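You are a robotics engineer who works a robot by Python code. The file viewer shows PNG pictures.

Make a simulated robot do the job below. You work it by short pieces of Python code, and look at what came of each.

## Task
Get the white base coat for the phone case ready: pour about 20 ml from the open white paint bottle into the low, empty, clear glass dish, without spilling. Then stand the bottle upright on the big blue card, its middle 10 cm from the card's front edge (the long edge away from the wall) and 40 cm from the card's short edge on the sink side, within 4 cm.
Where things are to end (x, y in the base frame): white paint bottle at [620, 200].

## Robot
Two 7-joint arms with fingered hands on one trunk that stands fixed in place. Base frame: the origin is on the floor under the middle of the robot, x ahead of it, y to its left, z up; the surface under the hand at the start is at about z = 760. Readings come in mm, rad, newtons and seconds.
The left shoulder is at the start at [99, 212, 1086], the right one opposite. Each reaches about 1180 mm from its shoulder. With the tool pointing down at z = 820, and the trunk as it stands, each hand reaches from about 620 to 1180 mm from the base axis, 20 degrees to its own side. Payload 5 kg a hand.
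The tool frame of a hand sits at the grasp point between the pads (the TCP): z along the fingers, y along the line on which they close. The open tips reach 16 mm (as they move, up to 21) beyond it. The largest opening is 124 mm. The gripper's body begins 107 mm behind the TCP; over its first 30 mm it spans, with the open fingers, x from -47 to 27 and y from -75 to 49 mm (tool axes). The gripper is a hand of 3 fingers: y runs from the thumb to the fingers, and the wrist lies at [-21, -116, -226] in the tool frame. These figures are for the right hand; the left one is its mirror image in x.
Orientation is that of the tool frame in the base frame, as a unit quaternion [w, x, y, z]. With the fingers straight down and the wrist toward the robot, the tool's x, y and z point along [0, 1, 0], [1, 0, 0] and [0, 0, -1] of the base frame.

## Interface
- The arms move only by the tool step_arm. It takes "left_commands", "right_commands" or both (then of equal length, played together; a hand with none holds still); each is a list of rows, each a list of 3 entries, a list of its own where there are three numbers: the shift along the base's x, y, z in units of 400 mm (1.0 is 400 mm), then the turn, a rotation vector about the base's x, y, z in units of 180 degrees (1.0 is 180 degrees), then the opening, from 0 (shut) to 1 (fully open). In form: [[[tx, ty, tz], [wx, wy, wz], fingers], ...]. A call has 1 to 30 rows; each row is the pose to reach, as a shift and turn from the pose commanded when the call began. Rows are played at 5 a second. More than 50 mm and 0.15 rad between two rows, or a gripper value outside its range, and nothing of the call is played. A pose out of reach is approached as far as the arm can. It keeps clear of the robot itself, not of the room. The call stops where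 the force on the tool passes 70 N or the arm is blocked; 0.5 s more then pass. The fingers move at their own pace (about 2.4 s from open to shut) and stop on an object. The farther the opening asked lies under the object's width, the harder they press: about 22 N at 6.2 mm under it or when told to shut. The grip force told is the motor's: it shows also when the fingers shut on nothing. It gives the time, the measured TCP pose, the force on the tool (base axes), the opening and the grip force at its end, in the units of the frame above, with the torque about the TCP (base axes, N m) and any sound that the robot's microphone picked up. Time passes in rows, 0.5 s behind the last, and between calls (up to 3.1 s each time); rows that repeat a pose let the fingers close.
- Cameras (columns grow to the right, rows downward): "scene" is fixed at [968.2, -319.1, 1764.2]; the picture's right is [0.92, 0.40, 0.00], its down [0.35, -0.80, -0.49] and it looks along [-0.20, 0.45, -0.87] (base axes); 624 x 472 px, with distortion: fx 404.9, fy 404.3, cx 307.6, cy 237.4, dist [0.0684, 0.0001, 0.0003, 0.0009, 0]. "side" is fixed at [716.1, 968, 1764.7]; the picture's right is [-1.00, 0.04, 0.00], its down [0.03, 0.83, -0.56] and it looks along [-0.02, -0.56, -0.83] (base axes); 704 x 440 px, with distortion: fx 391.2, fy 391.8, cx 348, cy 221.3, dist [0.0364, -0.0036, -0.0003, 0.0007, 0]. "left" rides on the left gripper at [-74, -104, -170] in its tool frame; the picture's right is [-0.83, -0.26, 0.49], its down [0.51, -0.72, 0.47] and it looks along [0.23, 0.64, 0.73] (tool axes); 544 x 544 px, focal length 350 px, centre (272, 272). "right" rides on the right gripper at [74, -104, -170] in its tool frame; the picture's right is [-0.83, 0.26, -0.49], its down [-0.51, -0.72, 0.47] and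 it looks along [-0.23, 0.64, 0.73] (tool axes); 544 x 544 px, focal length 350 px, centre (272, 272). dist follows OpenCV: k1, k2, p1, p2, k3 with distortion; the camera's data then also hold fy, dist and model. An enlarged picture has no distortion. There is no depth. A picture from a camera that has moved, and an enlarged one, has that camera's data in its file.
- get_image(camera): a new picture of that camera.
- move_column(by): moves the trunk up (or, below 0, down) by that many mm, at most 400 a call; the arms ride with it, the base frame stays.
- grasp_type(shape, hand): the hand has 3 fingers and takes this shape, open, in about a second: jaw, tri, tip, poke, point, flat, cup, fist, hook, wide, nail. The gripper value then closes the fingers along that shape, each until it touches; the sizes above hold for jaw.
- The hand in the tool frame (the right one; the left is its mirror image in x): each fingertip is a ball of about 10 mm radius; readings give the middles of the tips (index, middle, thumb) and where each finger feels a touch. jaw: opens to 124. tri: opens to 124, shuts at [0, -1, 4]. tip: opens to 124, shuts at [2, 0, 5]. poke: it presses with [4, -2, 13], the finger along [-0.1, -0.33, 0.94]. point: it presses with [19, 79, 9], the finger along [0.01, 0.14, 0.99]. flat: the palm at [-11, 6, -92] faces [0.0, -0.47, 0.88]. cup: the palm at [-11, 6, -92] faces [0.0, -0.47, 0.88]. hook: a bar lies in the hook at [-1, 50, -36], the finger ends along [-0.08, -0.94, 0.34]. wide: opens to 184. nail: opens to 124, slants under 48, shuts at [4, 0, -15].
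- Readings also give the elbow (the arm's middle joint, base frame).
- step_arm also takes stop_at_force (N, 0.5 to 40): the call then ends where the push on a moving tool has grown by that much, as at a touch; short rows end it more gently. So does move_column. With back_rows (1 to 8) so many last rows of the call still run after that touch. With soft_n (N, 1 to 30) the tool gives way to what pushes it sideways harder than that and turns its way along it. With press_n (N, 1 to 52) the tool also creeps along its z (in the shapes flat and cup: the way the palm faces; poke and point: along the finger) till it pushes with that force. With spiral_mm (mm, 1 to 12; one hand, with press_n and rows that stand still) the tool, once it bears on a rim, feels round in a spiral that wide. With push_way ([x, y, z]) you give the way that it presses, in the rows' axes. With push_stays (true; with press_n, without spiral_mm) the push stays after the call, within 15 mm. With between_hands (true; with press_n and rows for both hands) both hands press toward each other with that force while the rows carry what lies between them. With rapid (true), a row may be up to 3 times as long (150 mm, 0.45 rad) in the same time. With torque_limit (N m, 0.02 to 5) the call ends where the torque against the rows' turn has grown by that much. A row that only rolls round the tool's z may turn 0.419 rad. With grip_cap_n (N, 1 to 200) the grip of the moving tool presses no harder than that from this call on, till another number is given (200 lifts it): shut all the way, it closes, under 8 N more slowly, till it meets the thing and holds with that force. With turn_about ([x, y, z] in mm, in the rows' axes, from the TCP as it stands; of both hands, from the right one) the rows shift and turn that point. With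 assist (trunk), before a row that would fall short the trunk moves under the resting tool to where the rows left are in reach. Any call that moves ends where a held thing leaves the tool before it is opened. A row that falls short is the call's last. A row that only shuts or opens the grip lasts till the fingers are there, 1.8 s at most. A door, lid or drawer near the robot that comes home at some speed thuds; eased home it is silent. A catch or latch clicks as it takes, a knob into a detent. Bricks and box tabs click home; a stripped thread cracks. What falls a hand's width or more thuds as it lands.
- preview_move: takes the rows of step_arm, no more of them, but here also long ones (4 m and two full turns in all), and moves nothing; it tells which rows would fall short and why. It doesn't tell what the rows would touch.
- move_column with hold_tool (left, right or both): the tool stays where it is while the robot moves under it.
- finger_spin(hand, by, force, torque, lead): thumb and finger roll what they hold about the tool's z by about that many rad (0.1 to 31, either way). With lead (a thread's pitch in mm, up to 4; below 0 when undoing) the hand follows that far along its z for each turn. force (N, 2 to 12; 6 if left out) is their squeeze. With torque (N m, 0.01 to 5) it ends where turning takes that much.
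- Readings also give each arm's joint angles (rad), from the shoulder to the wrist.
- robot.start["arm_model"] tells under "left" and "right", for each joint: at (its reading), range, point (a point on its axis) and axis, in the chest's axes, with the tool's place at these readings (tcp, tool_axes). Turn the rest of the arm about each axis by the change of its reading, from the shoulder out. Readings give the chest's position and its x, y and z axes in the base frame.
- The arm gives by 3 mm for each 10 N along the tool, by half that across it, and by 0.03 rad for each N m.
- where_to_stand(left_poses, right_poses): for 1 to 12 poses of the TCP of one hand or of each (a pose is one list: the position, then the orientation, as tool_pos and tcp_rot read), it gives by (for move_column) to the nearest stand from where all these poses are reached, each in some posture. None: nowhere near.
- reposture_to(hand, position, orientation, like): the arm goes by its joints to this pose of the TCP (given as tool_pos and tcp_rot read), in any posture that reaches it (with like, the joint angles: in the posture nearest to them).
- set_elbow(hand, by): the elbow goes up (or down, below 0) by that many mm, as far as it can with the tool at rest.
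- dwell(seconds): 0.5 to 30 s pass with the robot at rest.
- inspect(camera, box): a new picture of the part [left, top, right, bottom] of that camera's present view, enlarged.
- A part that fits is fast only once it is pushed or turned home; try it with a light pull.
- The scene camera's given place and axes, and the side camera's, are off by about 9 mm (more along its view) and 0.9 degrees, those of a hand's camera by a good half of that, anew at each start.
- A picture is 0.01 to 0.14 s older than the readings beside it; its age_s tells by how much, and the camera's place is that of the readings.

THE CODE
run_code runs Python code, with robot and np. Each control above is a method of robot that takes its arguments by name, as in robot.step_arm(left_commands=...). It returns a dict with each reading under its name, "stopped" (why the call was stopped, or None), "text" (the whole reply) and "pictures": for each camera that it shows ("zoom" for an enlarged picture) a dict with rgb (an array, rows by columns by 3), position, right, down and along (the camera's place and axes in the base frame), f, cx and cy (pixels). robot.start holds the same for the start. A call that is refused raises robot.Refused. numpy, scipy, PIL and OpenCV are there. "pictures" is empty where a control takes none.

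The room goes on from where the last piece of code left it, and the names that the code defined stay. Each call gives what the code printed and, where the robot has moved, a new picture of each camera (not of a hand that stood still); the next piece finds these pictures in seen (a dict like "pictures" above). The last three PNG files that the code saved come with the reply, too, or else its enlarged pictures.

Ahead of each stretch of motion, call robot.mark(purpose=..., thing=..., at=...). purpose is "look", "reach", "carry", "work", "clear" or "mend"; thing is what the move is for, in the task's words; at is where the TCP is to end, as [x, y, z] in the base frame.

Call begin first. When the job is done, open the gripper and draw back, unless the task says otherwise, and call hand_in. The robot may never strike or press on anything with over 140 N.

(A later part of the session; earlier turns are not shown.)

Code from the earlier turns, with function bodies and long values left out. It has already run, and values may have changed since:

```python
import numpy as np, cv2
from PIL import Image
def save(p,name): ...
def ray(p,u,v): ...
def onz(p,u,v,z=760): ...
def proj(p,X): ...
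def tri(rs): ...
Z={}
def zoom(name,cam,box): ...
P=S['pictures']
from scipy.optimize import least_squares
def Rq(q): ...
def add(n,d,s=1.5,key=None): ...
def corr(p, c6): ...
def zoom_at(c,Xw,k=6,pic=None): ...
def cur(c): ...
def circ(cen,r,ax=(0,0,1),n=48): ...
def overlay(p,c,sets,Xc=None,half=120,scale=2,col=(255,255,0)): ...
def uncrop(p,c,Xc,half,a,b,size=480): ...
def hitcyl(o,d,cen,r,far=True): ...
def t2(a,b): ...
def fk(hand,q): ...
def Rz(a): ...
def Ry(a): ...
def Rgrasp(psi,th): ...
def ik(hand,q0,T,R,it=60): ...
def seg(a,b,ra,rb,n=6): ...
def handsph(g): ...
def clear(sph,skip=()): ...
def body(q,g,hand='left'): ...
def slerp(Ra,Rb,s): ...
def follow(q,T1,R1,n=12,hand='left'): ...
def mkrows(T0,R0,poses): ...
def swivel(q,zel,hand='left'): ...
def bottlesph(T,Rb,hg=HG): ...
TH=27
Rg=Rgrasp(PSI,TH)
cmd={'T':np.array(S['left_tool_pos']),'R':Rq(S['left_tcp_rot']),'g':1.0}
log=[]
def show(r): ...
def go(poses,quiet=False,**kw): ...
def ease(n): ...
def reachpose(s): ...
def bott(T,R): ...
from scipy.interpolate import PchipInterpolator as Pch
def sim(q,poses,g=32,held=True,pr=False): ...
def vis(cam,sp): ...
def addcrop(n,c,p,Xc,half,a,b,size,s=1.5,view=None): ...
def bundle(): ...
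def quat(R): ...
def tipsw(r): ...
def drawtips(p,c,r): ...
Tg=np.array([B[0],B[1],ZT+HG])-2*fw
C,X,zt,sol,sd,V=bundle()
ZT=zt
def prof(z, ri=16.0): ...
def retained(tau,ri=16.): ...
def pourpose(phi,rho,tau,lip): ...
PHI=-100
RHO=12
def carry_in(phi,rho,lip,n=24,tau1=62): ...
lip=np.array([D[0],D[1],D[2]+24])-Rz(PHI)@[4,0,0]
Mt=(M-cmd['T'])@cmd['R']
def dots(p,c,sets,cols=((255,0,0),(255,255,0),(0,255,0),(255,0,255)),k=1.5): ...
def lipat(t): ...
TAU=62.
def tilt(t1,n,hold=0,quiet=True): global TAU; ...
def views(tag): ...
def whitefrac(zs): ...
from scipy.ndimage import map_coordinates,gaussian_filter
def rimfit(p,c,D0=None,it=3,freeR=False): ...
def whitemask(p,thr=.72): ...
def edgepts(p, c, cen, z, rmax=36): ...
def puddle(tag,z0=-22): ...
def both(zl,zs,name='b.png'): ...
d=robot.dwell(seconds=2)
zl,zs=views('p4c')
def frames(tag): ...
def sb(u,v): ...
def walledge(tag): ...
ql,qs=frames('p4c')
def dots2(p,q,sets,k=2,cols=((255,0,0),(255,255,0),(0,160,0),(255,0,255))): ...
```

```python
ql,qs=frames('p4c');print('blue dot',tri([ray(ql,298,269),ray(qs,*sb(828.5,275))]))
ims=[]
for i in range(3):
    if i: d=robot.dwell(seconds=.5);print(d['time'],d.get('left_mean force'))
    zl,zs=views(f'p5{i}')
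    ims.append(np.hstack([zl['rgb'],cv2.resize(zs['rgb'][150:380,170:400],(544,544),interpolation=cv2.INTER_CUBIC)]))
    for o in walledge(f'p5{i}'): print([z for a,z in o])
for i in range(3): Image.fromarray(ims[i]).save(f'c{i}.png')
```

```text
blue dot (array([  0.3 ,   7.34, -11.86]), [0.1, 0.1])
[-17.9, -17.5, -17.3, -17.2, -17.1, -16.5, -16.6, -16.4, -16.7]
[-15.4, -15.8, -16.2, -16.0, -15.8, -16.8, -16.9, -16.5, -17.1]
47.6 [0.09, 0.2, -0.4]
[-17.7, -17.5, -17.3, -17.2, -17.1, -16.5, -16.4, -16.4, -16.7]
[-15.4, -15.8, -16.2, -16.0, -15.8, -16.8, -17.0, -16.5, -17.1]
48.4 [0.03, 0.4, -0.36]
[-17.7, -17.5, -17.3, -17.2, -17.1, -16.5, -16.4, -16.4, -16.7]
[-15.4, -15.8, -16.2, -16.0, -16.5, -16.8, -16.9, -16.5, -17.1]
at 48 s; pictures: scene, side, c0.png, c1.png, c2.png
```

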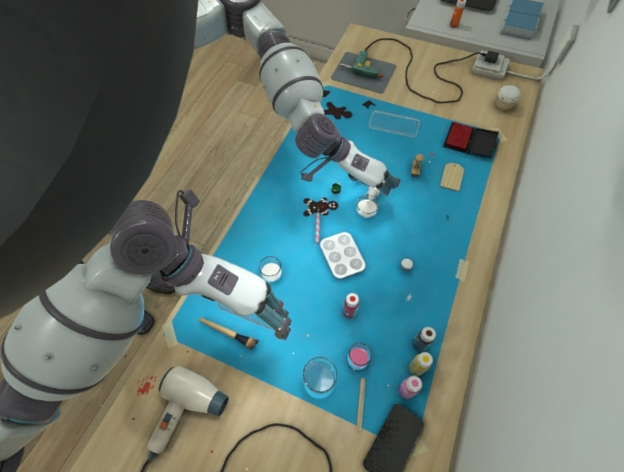

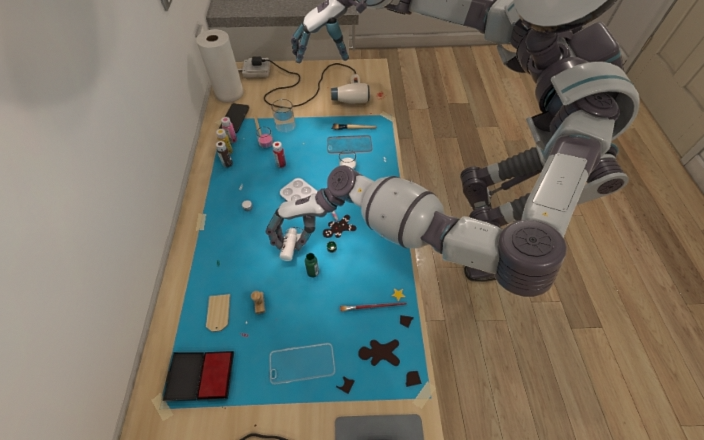

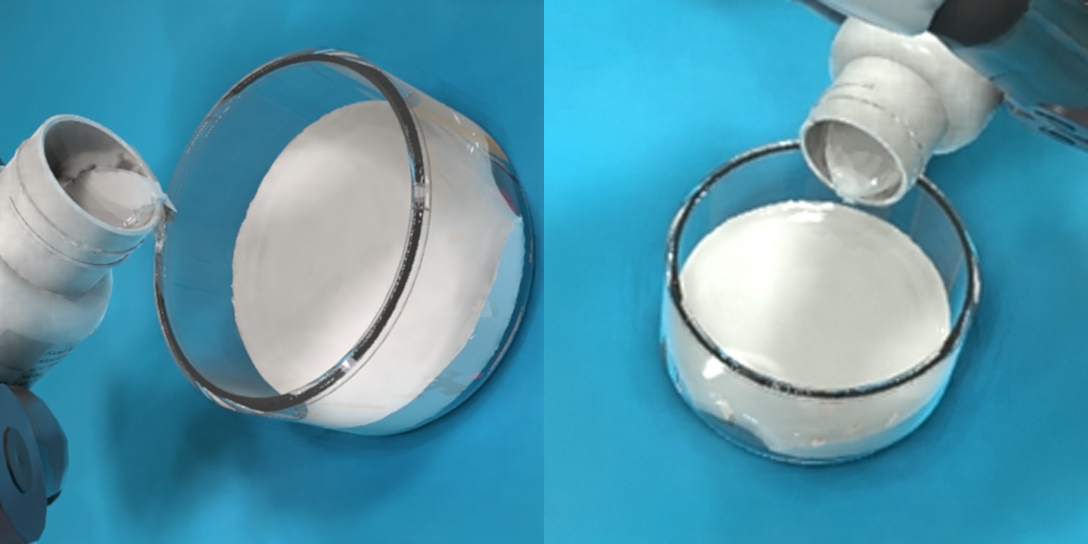

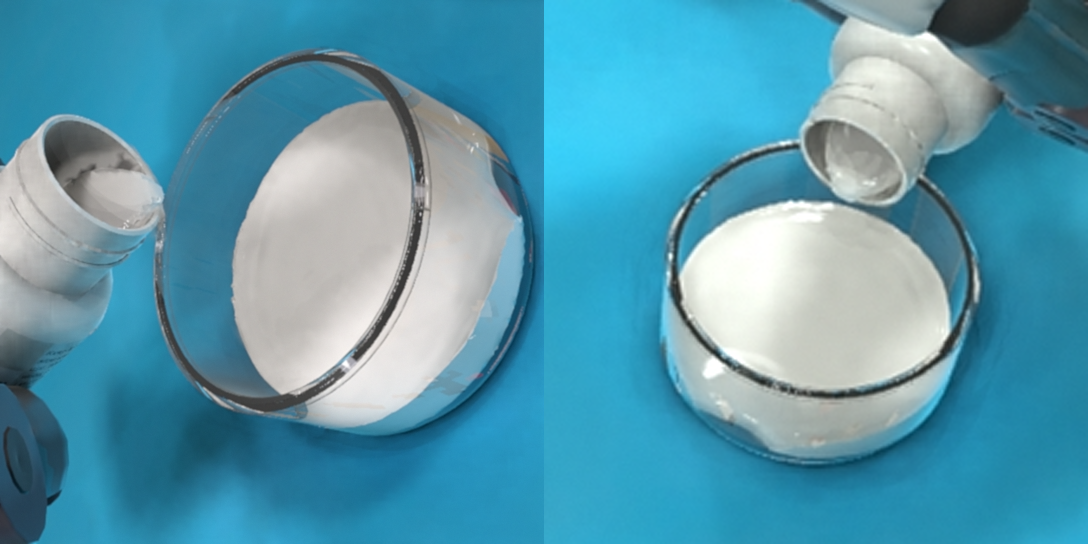

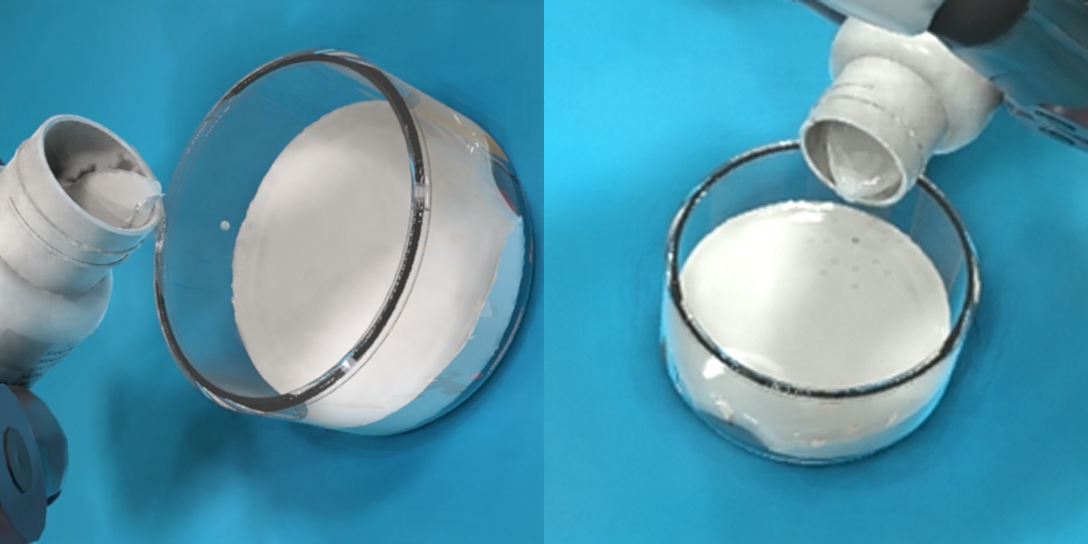

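```python
zl,zs=views('p6')
def unroll(p,c,r0=28.8,slope=1.2/26,near=False,span=85):
    cc=rimfit(p,c)[0];q=corr(p,C[c]);q['position']=q['position']-cc
    az=np.arctan2(-q['position'][1],-q['position'][0])+(np.pi if near else 0)
    A,Zz=np.meshgrid(az+np.radians(np.linspace(-span,span,700)),np.arange(-10,-32,-.1))
    rr=r0+(Zz+18)*slope
    uv=proj(q,np.c_[(rr*np.cos(A)).ravel(),(rr*np.sin(A)).ravel(),Zz.ravel()])
    im=cv2.remap(p['rgb'],(uv[:,0]-.5).reshape(A.shape).astype(np.float32),(uv[:,1]-.5).reshape(A.shape).astype(np.float32),cv2.INTER_CUBIC)
    for z in range(-12,-32,-2):
        y=int((-10-z)*10);im[y,::12]=(255,0,0);cv2.putText(im,str(z),(0,y+4),0,.35,(255,255,0),1)
    cv2.putText(im,'%s az %d el %d'%(c,np.degrees(az),np.degrees(np.arctan2(q['position'][2],np.hypot(*q['position'][:2])))),(300,12),0,.45,(255,255,0),1)
    return im
L=[unroll(Z['p0l'],'left'),unroll(Z['p2bl'],'left'),unroll(zl,'left'),unroll(zs,'scene')]
R_=[unroll(Z['p0l'],'left',near=True),unroll(Z['p2bl'],'left',near=True),unroll(zl,'left',near=True),unroll(zs,'scene',near=True)]
Image.fromarray(np.hstack([np.vstack(L),np.vstack(R_)])).save('a.png');both(zl,zs)
```

```text
at 48 s; pictures: a.png, b.png
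```

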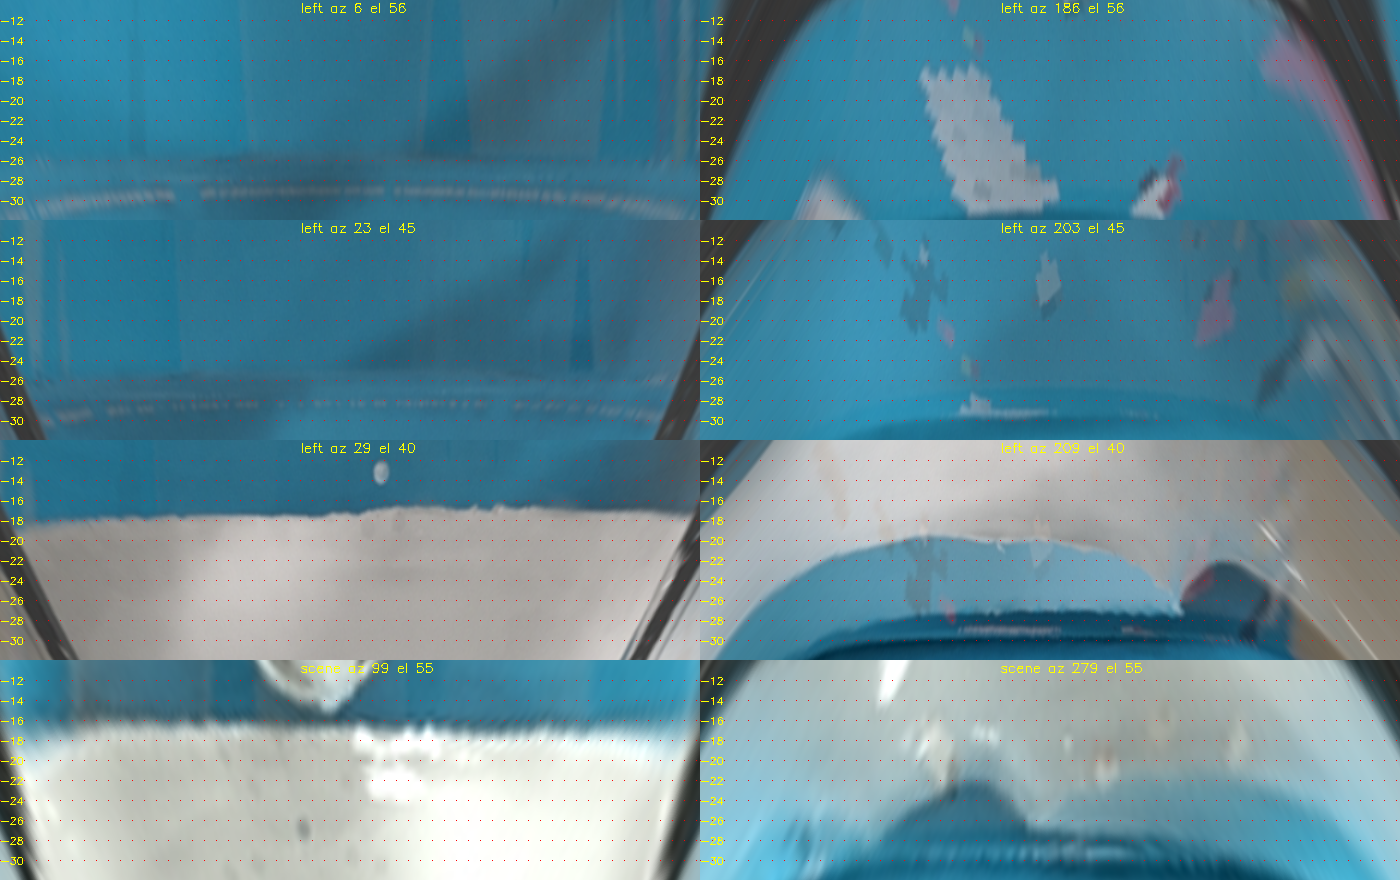

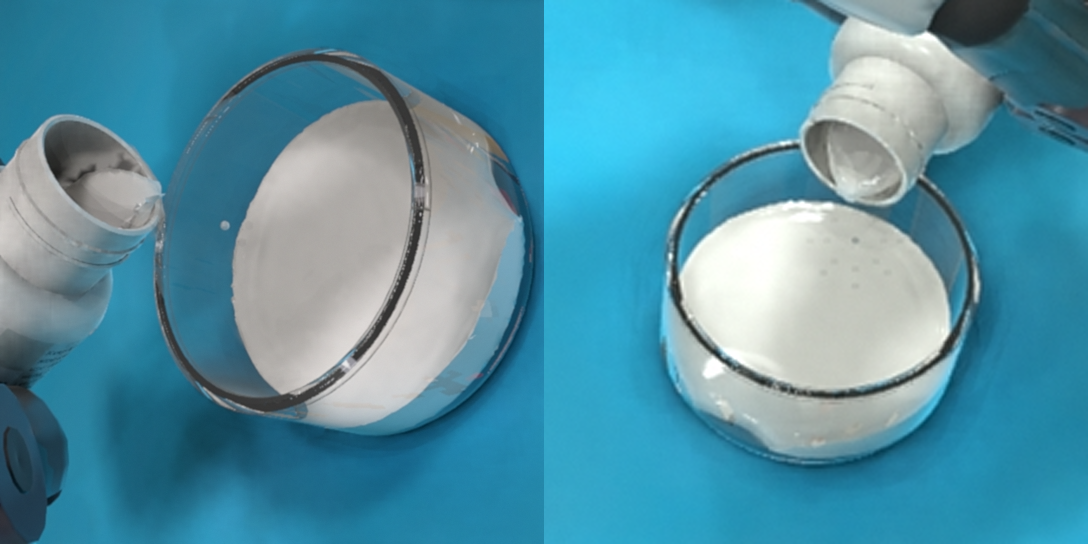

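```python
def pair(zl,zs): return np.hstack([zl['rgb'],cv2.resize(zs['rgb'][150:380,170:400],(544,544),interpolation=cv2.INTER_CUBIC)])
r=tilt(93.5,5)
ims=[]
for i in range(3):
    if i: d=robot.dwell(seconds=1.2);print(d['time'],d.get('left_mean force'))
    zl,zs=views(f'p7{i}');Image.fromarray(pair(zl,zs)).save(f'c{i}.png')
    for o in walledge(f'p7{i}'): print([z for a,z in o])
```

```text
t 49.6 stopped None tilt 93.4 F None [0.3, -1.0, -0.2]
[-17.8, -17.5, -17.3, -17.4, -17.2, -16.4, -16.6, -16.5, -16.9]
[-15.4, -15.8, -16.2, -16.0, -16.5, -16.9, -17.0, -16.5, -17.1]
51.5 [0.08, 0.05, -0.43]
[-17.5, -16.9, -16.7, -16.7, -16.7, -16.3, -16.3, -16.4, -16.2]
[-15.4, -15.1, -16.2, -15.2, -15.4, -16.1, -16.1, -16.2, -16.2]
53.3 [0.03, -0.15, -0.35]
[-17.2, -16.7, -16.3, -16.6, -16.4, -15.8, -16.1, -15.6, -16.0]
[-15.4, -15.2, -14.8, -15.2, -15.4, -16.1, -16.1, -15.6, -16.2]
at 53 s; pictures: scene, left, side, c0.png, c1.png, c2.png
```

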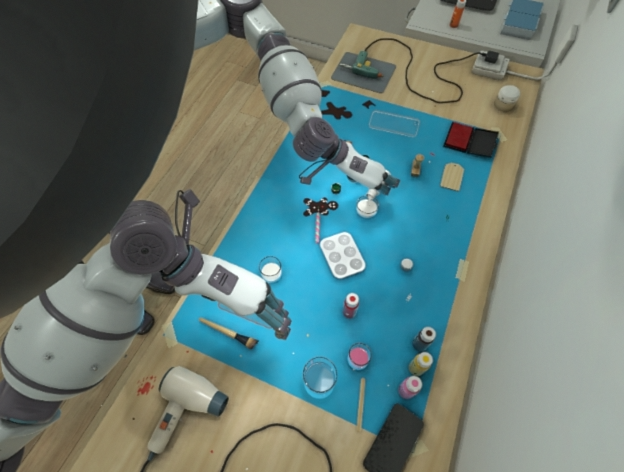

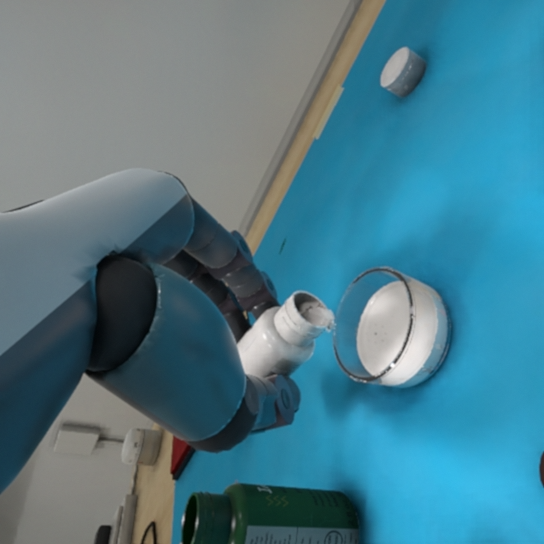

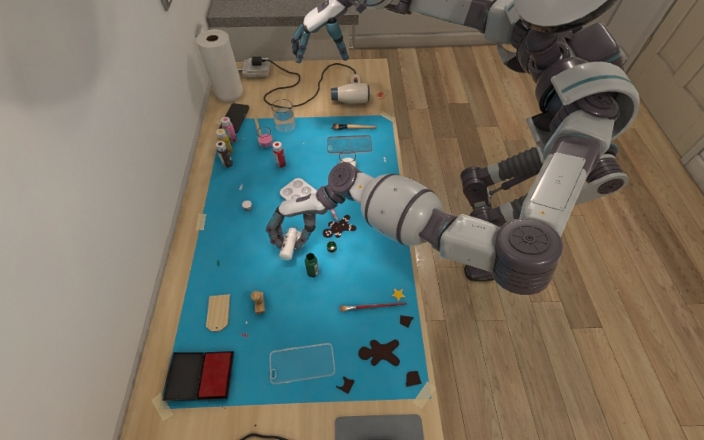

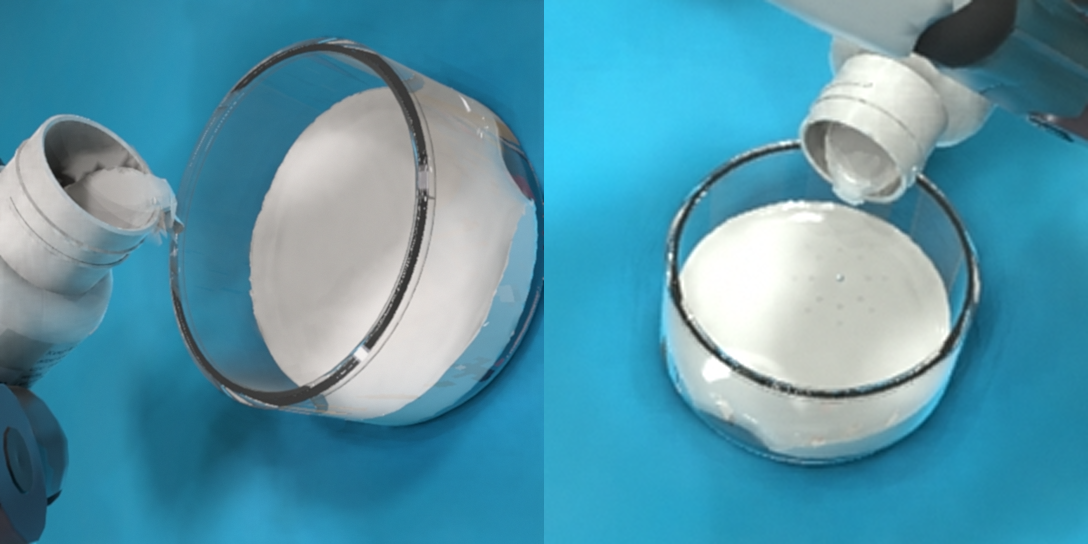

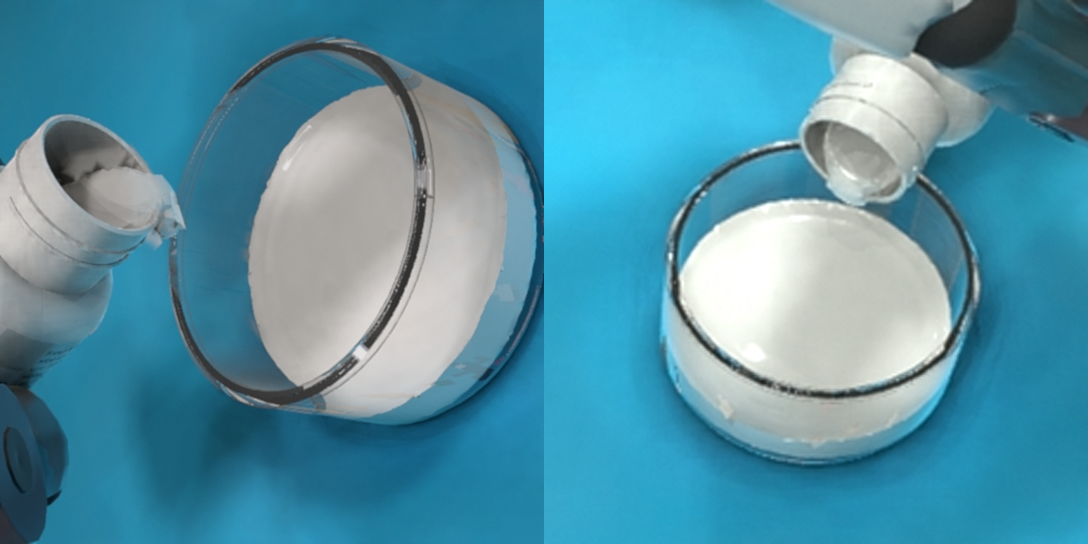

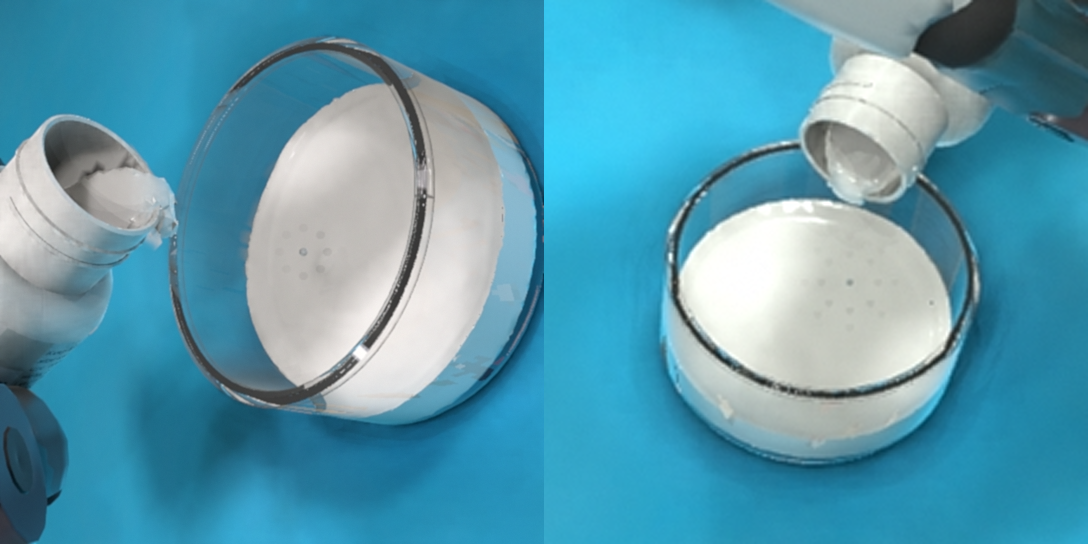

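```python
zl,zs=views('p8')
for o in walledge('p8'): print([z for a,z in o])
L=[unroll(Z['p6l'],'left'),unroll(Z['p72l'],'left'),unroll(zl,'left'),unroll(zs,'scene')]
R_=[unroll(Z['p6l'],'left',near=True),unroll(Z['p72l'],'left',near=True),unroll(zl,'left',near=True),unroll(zs,'scene',near=True)]
Image.fromarray(np.hstack([np.vstack(L),np.vstack(R_)])).save('a.png');both(zl,zs)
ql,qs=frames('p72');print('dot',tri([ray(ql,304,252),ray(qs,*sb(850,282))]))
o,dv=ray(ql,320,268)
for z in (-17,-18,-19,-20): print(z,o+dv*(z-o[2])/dv[2])
```

```text
[-16.8, -16.7, -16.2, -15.7, -16.0, -15.8, -15.4, -15.5, -16.0]
[-15.0, -14.6, -14.8, -15.2, -15.4, -16.1, -15.4, -15.6, -16.2]
dot (array([  4.8 ,   9.01, -13.98]), [0.0, 0.0])
-17 [  2.32   9.79 -17.  ]
-18 [  3.28  10.43 -18.  ]
-19 [  4.25  11.06 -19.  ]
-20 [  5.22  11.7  -20.  ]
at 55 s; pictures: a.png, b.png
```

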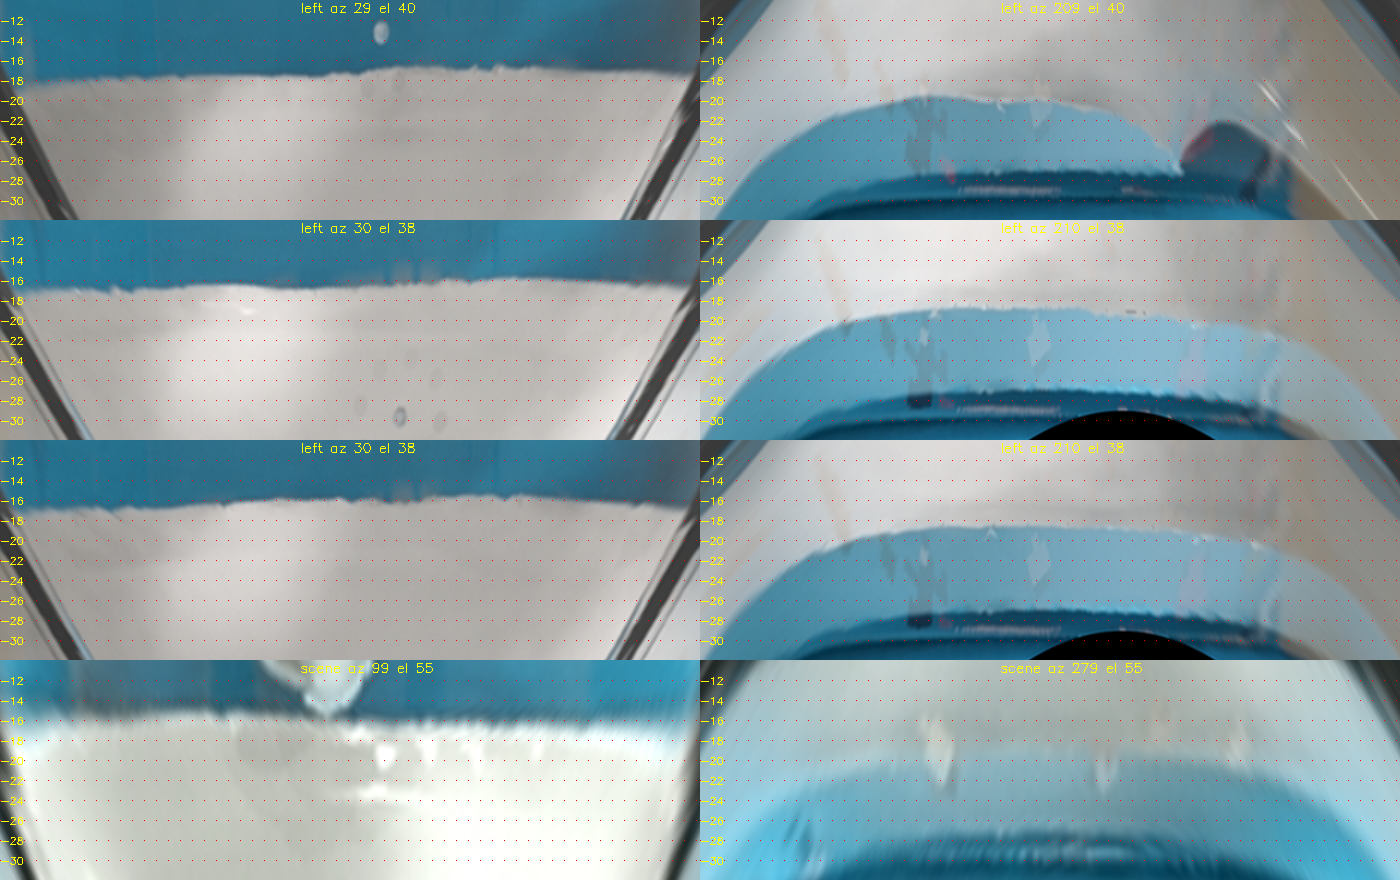

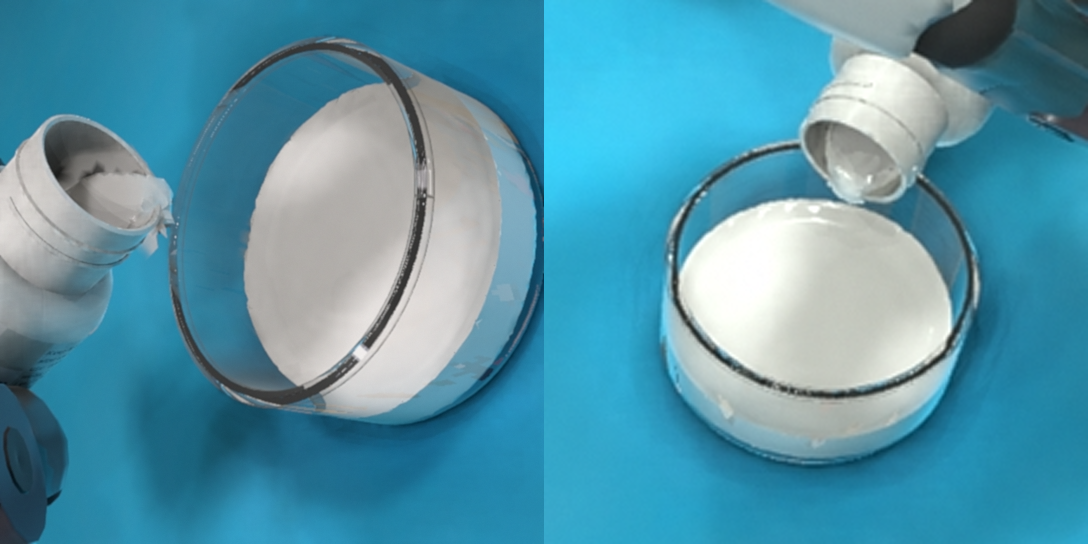

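```python
for i in range(3):
    zl,zs=views(f'p9{i}');m=np.mean([z for a,z in walledge(f'p9{i}')[0]]);print('edge',round(m,2))
    if m>-15.65 or i==2: break
    d=robot.dwell(seconds=1.5);print(d['time'])
both(zl,zs,'a.png')
def lipback(t): return lip+[0,0,float(np.interp(t,[58,68,74,80],[30,14,6,1]))]+Rz(PHI)@[float(np.interp(t,[58,85],[9,0])),0,0]
ts=[TAU+(58-TAU)*s for s in ease(11)]
ps=[pourpose(PHI,RHO,t,lipback(t))[:2] for t in ts]
q,Q,mm=sim(np.array(log[-1]['left_joint angles']),ps);print(mm)
assert mm[0][0]>6 and mm[2][0]>3
robot.mark(purpose='work',thing='white paint bottle: end the pour over the glass dish',at=list(map(float,ps[-1][0])))
r=go([(T,R,0.) for T,R in ps]);TAU=58
zl=robot.inspect(camera='left',box=[260,270,460,470])['pictures']['zoom'];zs=robot.inspect(camera='scene',box=[320,160,424,239])['pictures']['zoom']
Z['e0l']=zl;Z['e0s']=zs
Image.fromarray(np.hstack([zl['rgb'],cv2.resize(zs['rgb'][110:380,150:420],(544,544),interpolation=cv2.INTER_CUBIC)])).save('b.png')
```

```text
edge -15.99
56.5
edge -15.96
58.3
edge -15.57
[(18, 'dish'), (134, 'green'), (11, 'dish')]
t 60.8 stopped None
  left_tool_pos [868.1, 388.2, 828.8]
  left_tcp_rot [0.1, 0.727, 0.679, 0.028]
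  left_wrist_force [0.9, 0.0, -0.1]
  left_wrist_torque [0.02, -0.02, 0.01]
  left_finger_gap 28.6
  left_grip_force 9.9
  left_joint angles [2.265, 1.159, -1.768, 1.702, 1.127, -0.681, 0.747]
  left_elbow [323.8, 638.0, 1089.1]
  chest position [84.0, -0.1, 1094.2]
  err [-0.83 -0.7  -1.2 ] [-0.   -0.41  0.18]
at 61 s; pictures: scene, left, side, a.png, b.png
```

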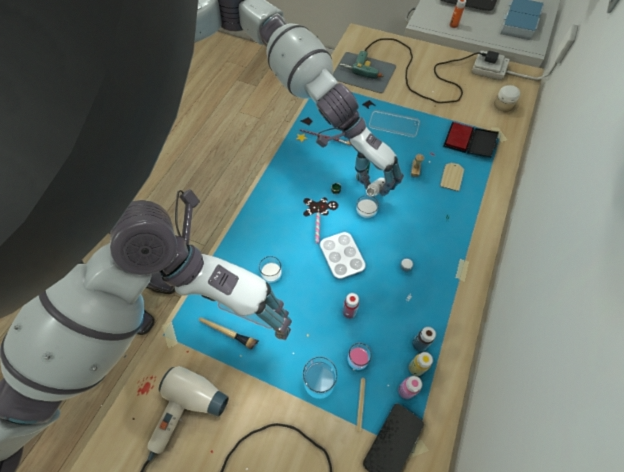

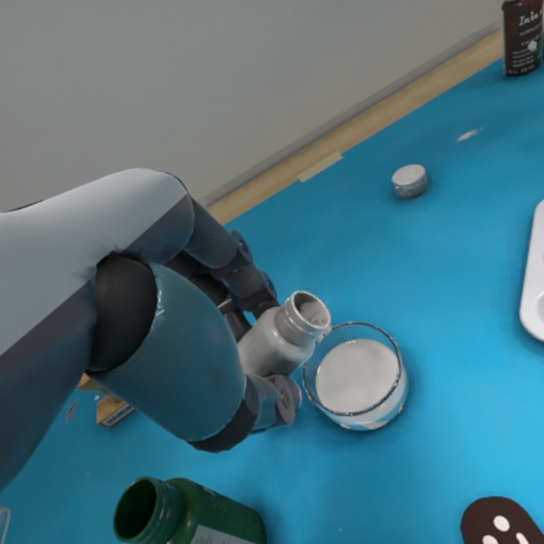

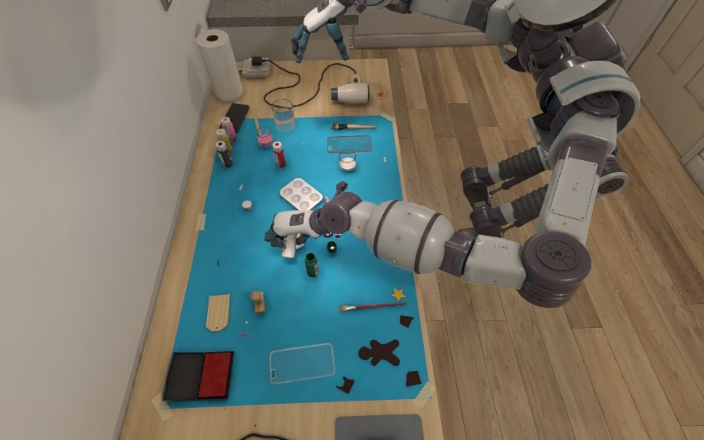

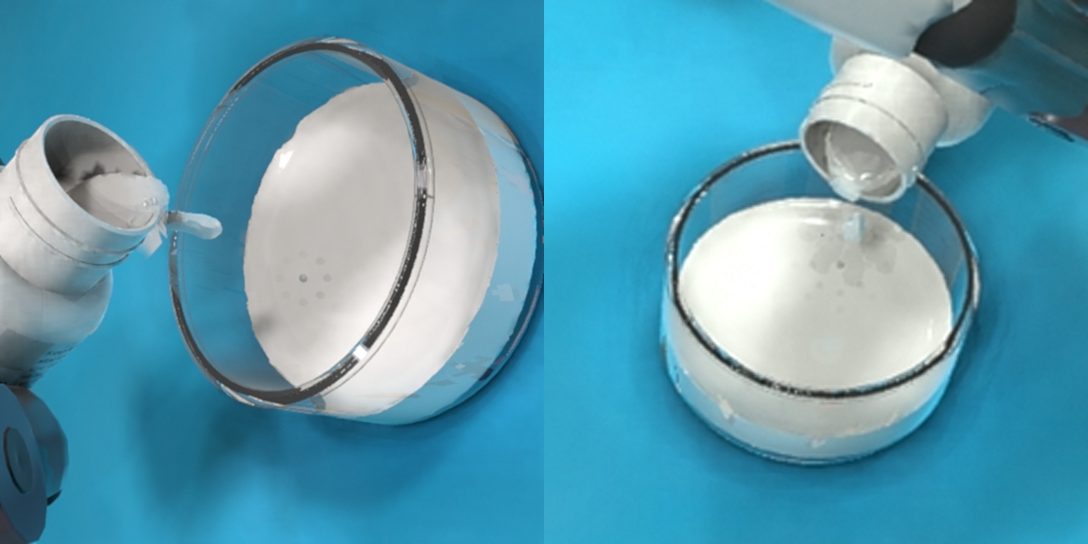

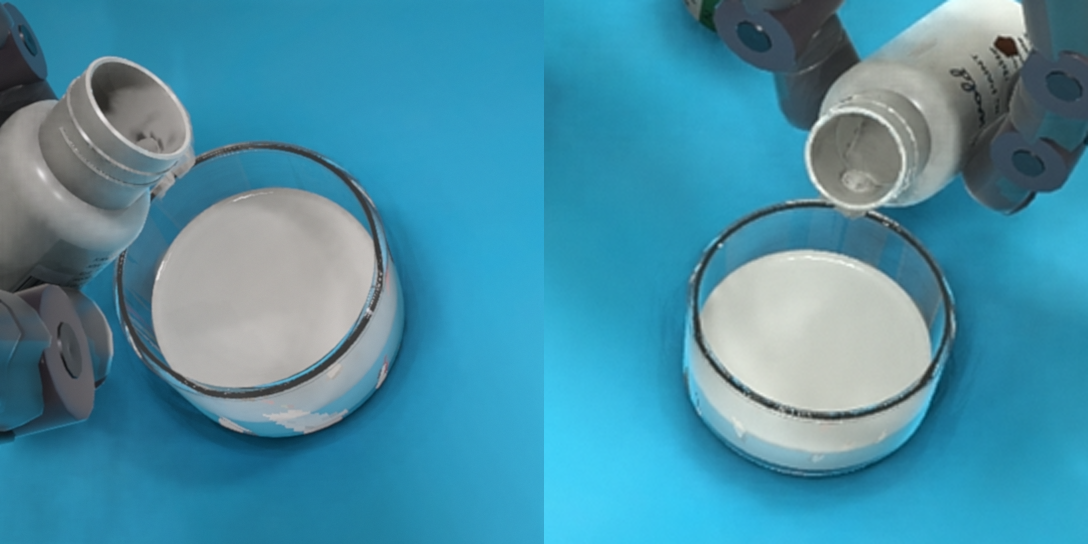

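```python
zl=robot.inspect(camera='left',box=[285,305,425,445])['pictures']['zoom'];zs=robot.inspect(camera='scene',box=[320,160,424,239])['pictures']['zoom']
Z['e1l']=zl;Z['e1s']=zs
for o in walledge('e1'): print([z for a,z in o])
L=[unroll(Z['p92l'],'left'),unroll(zl,'left'),unroll(zs,'scene')]
R_=[unroll(Z['p92l'],'left',near=True),unroll(zl,'left',near=True),unroll(zs,'scene',near=True)]
Image.fromarray(np.hstack([np.vstack(L),np.vstack(R_)])).save('a.png')
Image.fromarray(np.hstack([zl['rgb'],cv2.resize(zs['rgb'][110:380,150:420],(544,544),interpolation=cv2.INTER_CUBIC)])).save('b.png')
# card edges with the adjusted cameras
si=corr(P['side'],C['side']);sc=corr(P['scene'],C['scene'])
def ortho(q,x0,x1,y0,y1,res=1.):
    xs,ys=np.meshgrid(np.arange(x0,x1,res),np.arange(y0,y1,res))
    uv=proj(q,np.c_[xs.ravel(),ys.ravel(),np.full(xs.size,ZT)])
    return cv2.remap(q['rgb'],(uv[:,0]-.5).reshape(xs.shape).astype(np.float32),(uv[:,1]-.5).reshape(xs.shape).astype(np.float32),cv2.INTER_LINEAR).astype(float)
for nm,q in [('side',si),('scene',sc)]:
    o=ortho(q,500,560,100,300);b=(o[:,:,2]-o[:,:,0]);pr=np.median(b,0);print(nm,'front edge x',500+np.argmax(pr>(pr[:8].max()*0+np.median(pr[5:12])+pr[-10:].mean())/2))
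    o=ortho(q,580,800,-230,-175);b=(o[:,:,2]-o[:,:,0]);pr=np.median(b,1);print(nm,'sink edge y',-230+np.argmax(pr>(pr[:10].mean()+pr[-8:].mean())/2))
```

```text
[-16.4, -16.4, -16.2, -15.9, -16.0, -15.9, -15.7, -15.1, -15.8]
[-15.5, -15.9, -16.3, -15.3, -15.8, -16.1, -16.2, -16.3, -16.3]
side front edge x 500
side sink edge y -201
scene front edge x 521
scene sink edge y -201
at 64 s; pictures: a.png, b.png
```

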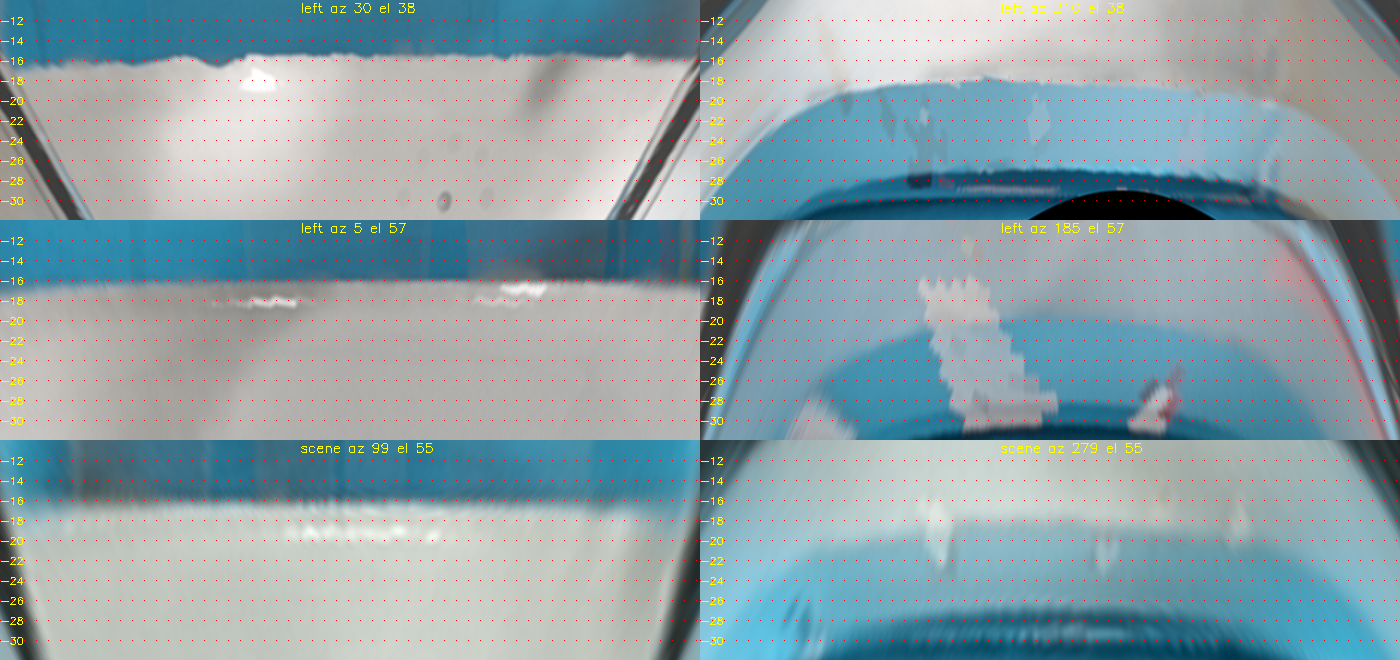

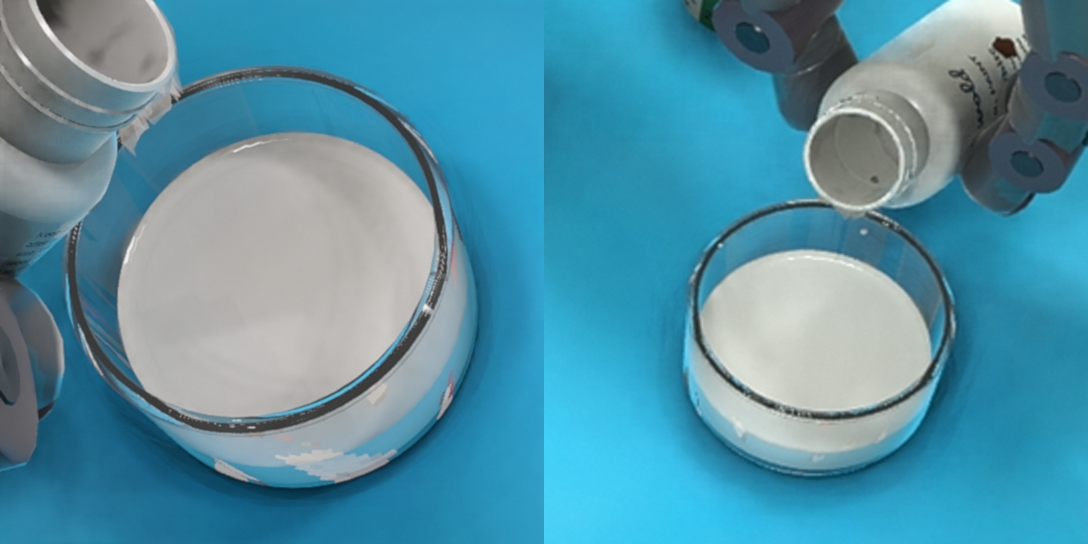

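```python
def bottle_pose(Mw,phi,rho,tau):
    R=Rz(phi)@Ry(tau)@Rgrasp(rho,TH);return np.array(Mw)-R@Mt,R
M0=cmd['T']+cmd['R']@Mt
Mz=Tg[2]+(Rg@Mt)[2]    # mouth height when it stood on the card
def carry_out(psi,n=28,above=14):
    Me=np.array([620.,200.,Mz+above]);u=Me-M0;u[2]=0
    ks=[0,.2,.4,.62,.84,1]
    L=[M0,M0+[0,0,34]+u*.02,M0+[0,0,56]+u*.2,M0+[0,0,54]+u*.6,np.r_[(M0+u*.94)[:2],Mz+above+20],Me]
    fl=Pch(ks,np.array(L));ft=Pch(ks,[58,38,19,6,.5,0]);fr=Pch([0,.2,.9,1],[RHO,RHO+(psi-PHI-RHO)*.15,psi-PHI,psi-PHI])
    return [bottle_pose(fl(s),PHI,float(fr(s)),float(ft(s))) for s in ease(n)]
qn=np.array(log[-1]['left_joint angles'])
for psi in (-50,-60,-70):
    ps=carry_out(psi);q,Q,mm=sim(qn,ps);print(psi,q,'q6max',Q[:,5].max().round(2),'q7max',Q[:,6].max().round(2),'q4max',Q[:,3].max().round(2),'err',Q[:,8].max().round(3),'elbow',Q[:,7].min().round(),mm,'dq',np.abs(np.diff(Q[:,:7],axis=0)).max().round(2))
ps=carry_out(-62);sim(qn,ps,pr=True)
zl=robot.inspect(camera='left',box=[270,280,362,372])['pictures']['zoom']
```

```text
-50 [ 1.54  1.38 -1.44  2.51 -0.19 -0.97  2.84] q6max -0.32 q7max 2.84 q4max 2.51 err 0.0 elbow 1011.0 [(25, 'dish'), (117, 'table'), (16, 'dish')] dq 0.3
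-60 [ 1.56  1.44 -1.44  2.44 -0.17 -0.69  2.79] q6max -0.29 q7max 2.79 q4max 2.45 err 0.0 elbow 1031.0 [(25, 'dish'), (108, 'table'), (16, 'dish')] dq 0.32
-70 [ 1.57  1.47 -1.42  2.37 -0.11 -0.42  2.7 ] q6max -0.23 q7max 2.7 q4max 2.37 err 0.0 elbow 1041.0 [(25, 'dish'), (98, 'table'), (15, 'dish')] dq 0.31
[869. 388. 832.] [ 2.26  1.16 -1.77  1.69  1.17 -0.67  0.73] [ 323.  635. 1092.] 0.0 (25, 'dish') (134, 'green') (18, 'dish')
[869. 387. 834.] [ 2.26  1.16 -1.76  1.69  1.2  -0.65  0.72] [ 321.  637. 1092.] 0.0 (27, 'dish') (135, 'green') (19, 'dish')
[868. 386. 837.] [ 2.25  1.17 -1.76  1.68  1.24 -0.63  0.71] [ 318.  638. 1091.] 0.0 (30, 'dish') (135, 'green') (19, 'dish')
[867. 385. 840.] [ 2.25  1.18 -1.75  1.67  1.29 -0.61  0.7 ] [ 315.  640. 1090.] 0.0 (33, 'dish') (135, 'green') (20, 'dish')
[866. 383. 843.] [ 2.24  1.19 -1.74  1.67  1.35 -0.58  0.69] [ 311.  641. 1089.] 0.0 (36, 'dish') (135, 'green') (19, 'dish')
[865. 380. 847.] [ 2.23  1.2  -1.73  1.67  1.4  -0.56  0.67] [ 307.  643. 1087.] 0.0 (39, 'dish') (135, 'green') (18, 'dish')
[863. 378. 850.] [ 2.22  1.21 -1.72  1.66  1.47 -0.53  0.66] [ 303.  645. 1085.] 0.0 (43, 'dish') (134, 'green') (16, 'dish')
[860. 374. 854.] [ 2.21  1.22 -1.71  1.67  1.53 -0.5   0.66] [ 298.  648. 1082.] 0.0 (46, 'dish') (133, 'green') (15, 'dish')
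[854. 367. 858.] [ 2.19  1.24 -1.71  1.68  1.57 -0.46  0.68] [ 290.  651. 1080.] 0.0 (49, 'dish') (133, 'green') (16, 'dish')
[843. 358. 863.] [ 2.18  1.26 -1.7   1.72  1.59 -0.42  0.73] [ 279.  656. 1077.] 0.0 (52, 'dish') (135, 'green') (19, 'dish')
[830. 347. 866.] [ 2.17  1.29 -1.71  1.77  1.57 -0.37  0.83] [ 267.  660. 1076.] 0.0 (54, 'dish') (138, 'green') (21, 'dish')
[816. 336. 866.] [ 2.16  1.31 -1.71  1.82  1.48 -0.32  0.98] [ 255.  665. 1074.] 0.0 (54, 'dish') (142, 'green') (22, 'dish')
[798. 323. 865.] [ 2.13  1.34 -1.71  1.89  1.3  -0.28  1.21] [ 242.  669. 1071.] 0.0 (52, 'dish') (151, 'green') (29, 'dish')
[776. 307. 864.] [ 2.06  1.37 -1.66  1.97  1.03 -0.27  1.52] [ 226.  673. 1065.] 0.0 (57, 'green') (159, 'table') (49, 'dish')
[752. 290. 863.] [ 1.96  1.4  -1.57  2.06  0.76 -0.29  1.83] [ 211.  677. 1058.] 0.0 (72, 'green') (150, 'table') (66, 'palette')
[729. 274. 862.] [ 1.85  1.43 -1.5   2.14  0.52 -0.33  2.09] [ 198.  680. 1054.] 0.0 (77, 'table') (144, 'table') (69, 'palette')
[709. 260. 861.] [ 1.78  1.44 -1.45  2.21  0.35 -0.38  2.28] [ 189.  681. 1051.] 0.0 (75, 'table') (139, 'table') (76, 'palette')
[688. 246. 858.] [ 1.72  1.46 -1.42  2.27  0.21 -0.44  2.44] [ 182.  682. 1050.] 0.0 (71, 'table') (132, 'table') (85, 'palette')
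[668. 233. 854.] [ 1.68  1.46 -1.41  2.33  0.1  -0.49  2.55] [ 178.  683. 1048.] 0.0 (67, 'table') (126, 'table') (96, 'palette')
[652. 222. 849.] [ 1.65  1.46 -1.41  2.37  0.02 -0.54  2.64] [ 176.  683. 1046.] 0.0 (62, 'table') (123, 'table') (107, 'palette')
[641. 215. 845.] [ 1.62  1.46 -1.42  2.4  -0.03 -0.58  2.69] [ 175.  683. 1044.] 0.0 (57, 'table') (121, 'table') (116, 'palette')
[635. 211. 841.] [ 1.61  1.46 -1.42  2.42 -0.07 -0.6   2.71] [ 175.  683. 1042.] 0.0 (53, 'table') (119, 'table') (116, 'wglass')
[630. 208. 837.] [ 1.6   1.46 -1.42  2.43 -0.09 -0.62  2.73] [ 176.  683. 1040.] 0.0 (50, 'table') (116, 'table') (115, 'wglass')
[627. 206. 833.] [ 1.59  1.46 -1.43  2.43 -0.11 -0.62  2.75] [ 176.  682. 1039.] 0.0 (46, 'table') (114, 'table') (114, 'wglass')
[625. 204. 830.] [ 1.58  1.45 -1.43  2.43 -0.13 -0.63  2.76] [ 176.  682. 1037.] 0.0 (42, 'table') (112, 'table') (114, 'wglass')
[623. 203. 827.] [ 1.57  1.45 -1.43  2.43 -0.15 -0.63  2.77] [ 177.  682. 1036.] 0.0 (39, 'table') (109, 'table') (113, 'wglass')
[622. 203. 824.] [ 1.57  1.45 -1.44  2.43 -0.16 -0.63  2.78] [ 177.  682. 1035.] 0.0 (37, 'table') (107, 'table') (113, 'wglass')
[622. 203. 822.] [ 1.56  1.45 -1.44  2.43 -0.17 -0.63  2.78] [ 178.  682. 1034.] 0.0 (35, 'table') (106, 'table') (113, 'wglass')
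at 65 s; pictures: 165_zoom.png
```

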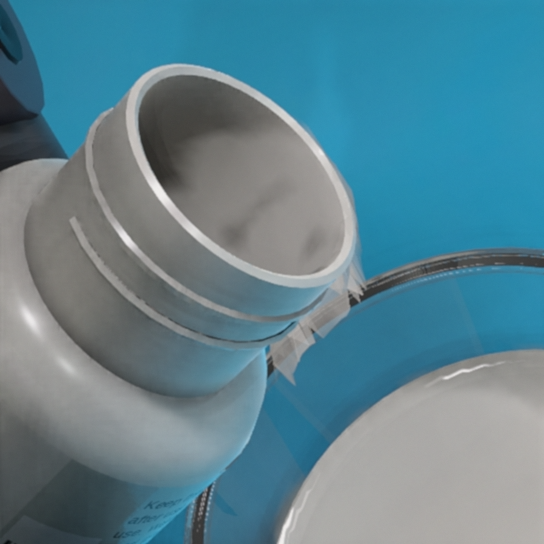

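```python
PSE=-62
def carry_out(psi,n=30,above=12):
    Me=np.array([620.,200.,Mz+above]);u=Me-M0;u[2]=0
    ks=[0,.2,.4,.62,.84,1]
    L=[M0,M0+[0,0,40]+u*.03,M0+[0,0,60]+u*.25,M0+[0,0,54]+u*.62,np.r_[(M0+u*.94)[:2],Mz+above+20],Me]
    fl=Pch(ks,np.array(L));ft=Pch(ks,[58,39,21,7,.7,0]);fr=Pch([0,.2,.5,1],[RHO,RHO+(psi-PHI-RHO)*.4,psi-PHI,psi-PHI])
    return [bottle_pose(fl(s),PHI,float(fr(s)),float(ft(s))) for s in ease(n)]
ps=carry_out(PSE);q,Q,mm=sim(qn,ps)
dq=np.abs(np.diff(Q[:,:7],axis=0)).max()
print(q,'q6max',Q[:,5].max().round(2),'q7max',Q[:,6].max().round(2),'err',Q[:,8].max().round(3),mm,'dq',dq.round(2))
pv=robot.preview_move(left_commands=mkrows(cmd['T'],cmd['R'],[(T,R,0.) for T,R in ps]))['text'];print(pv)
assert pv.startswith('every row') and mm[2][0]>=15 and mm[0][0]>=20 and dq<.3
robot.mark(purpose='carry',thing='white paint bottle',at=list(map(float,ps[-1][0]-[0,0,12])))
r=go([(T,R,0.) for T,R in ps])
print(r.get('left_touch'))
```

```text
[ 1.59  1.45 -1.47  2.43 -0.18 -0.63  2.79] q6max -0.43 q7max 2.79 err 0.0 [(26, 'dish'), (104, 'table'), (18, 'dish')] dq 0.21
every row is in reach
left fingertips at the last pose, as now bent (base frame): [[647.0, 206.0, 826.0], [642.0, 216.0, 803.0], [600.0, 188.0, 819.0]]
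t 71.6 stopped None
  left_tool_pos [623.2, 202.4, 821.9]
  left_tcp_rot [0.449, 0.439, 0.731, -0.268]
  left_wrist_force [0.8, 0.7, -0.1]
  left_wrist_torque [-0.02, -0.01, -0.02]
  left_finger_gap 28.5
  left_grip_force 9.8
  left_joint angles [1.679, 1.456, -1.536, 2.443, -0.154, -0.641, 2.786]
  left_elbow [179.3, 680.7, 1031.4]
  chest position [84.3, -0.1, 1089.3]
  err [ 0.92 -0.27  1.74] [ 0.03 -0.14  0.11]
[[-8.2, 15.8, 4.1], [15.7, 16.8, 5.2], [-0.4, -18.3, 3.5]]
at 72 s; pictures: scene, left, side
```

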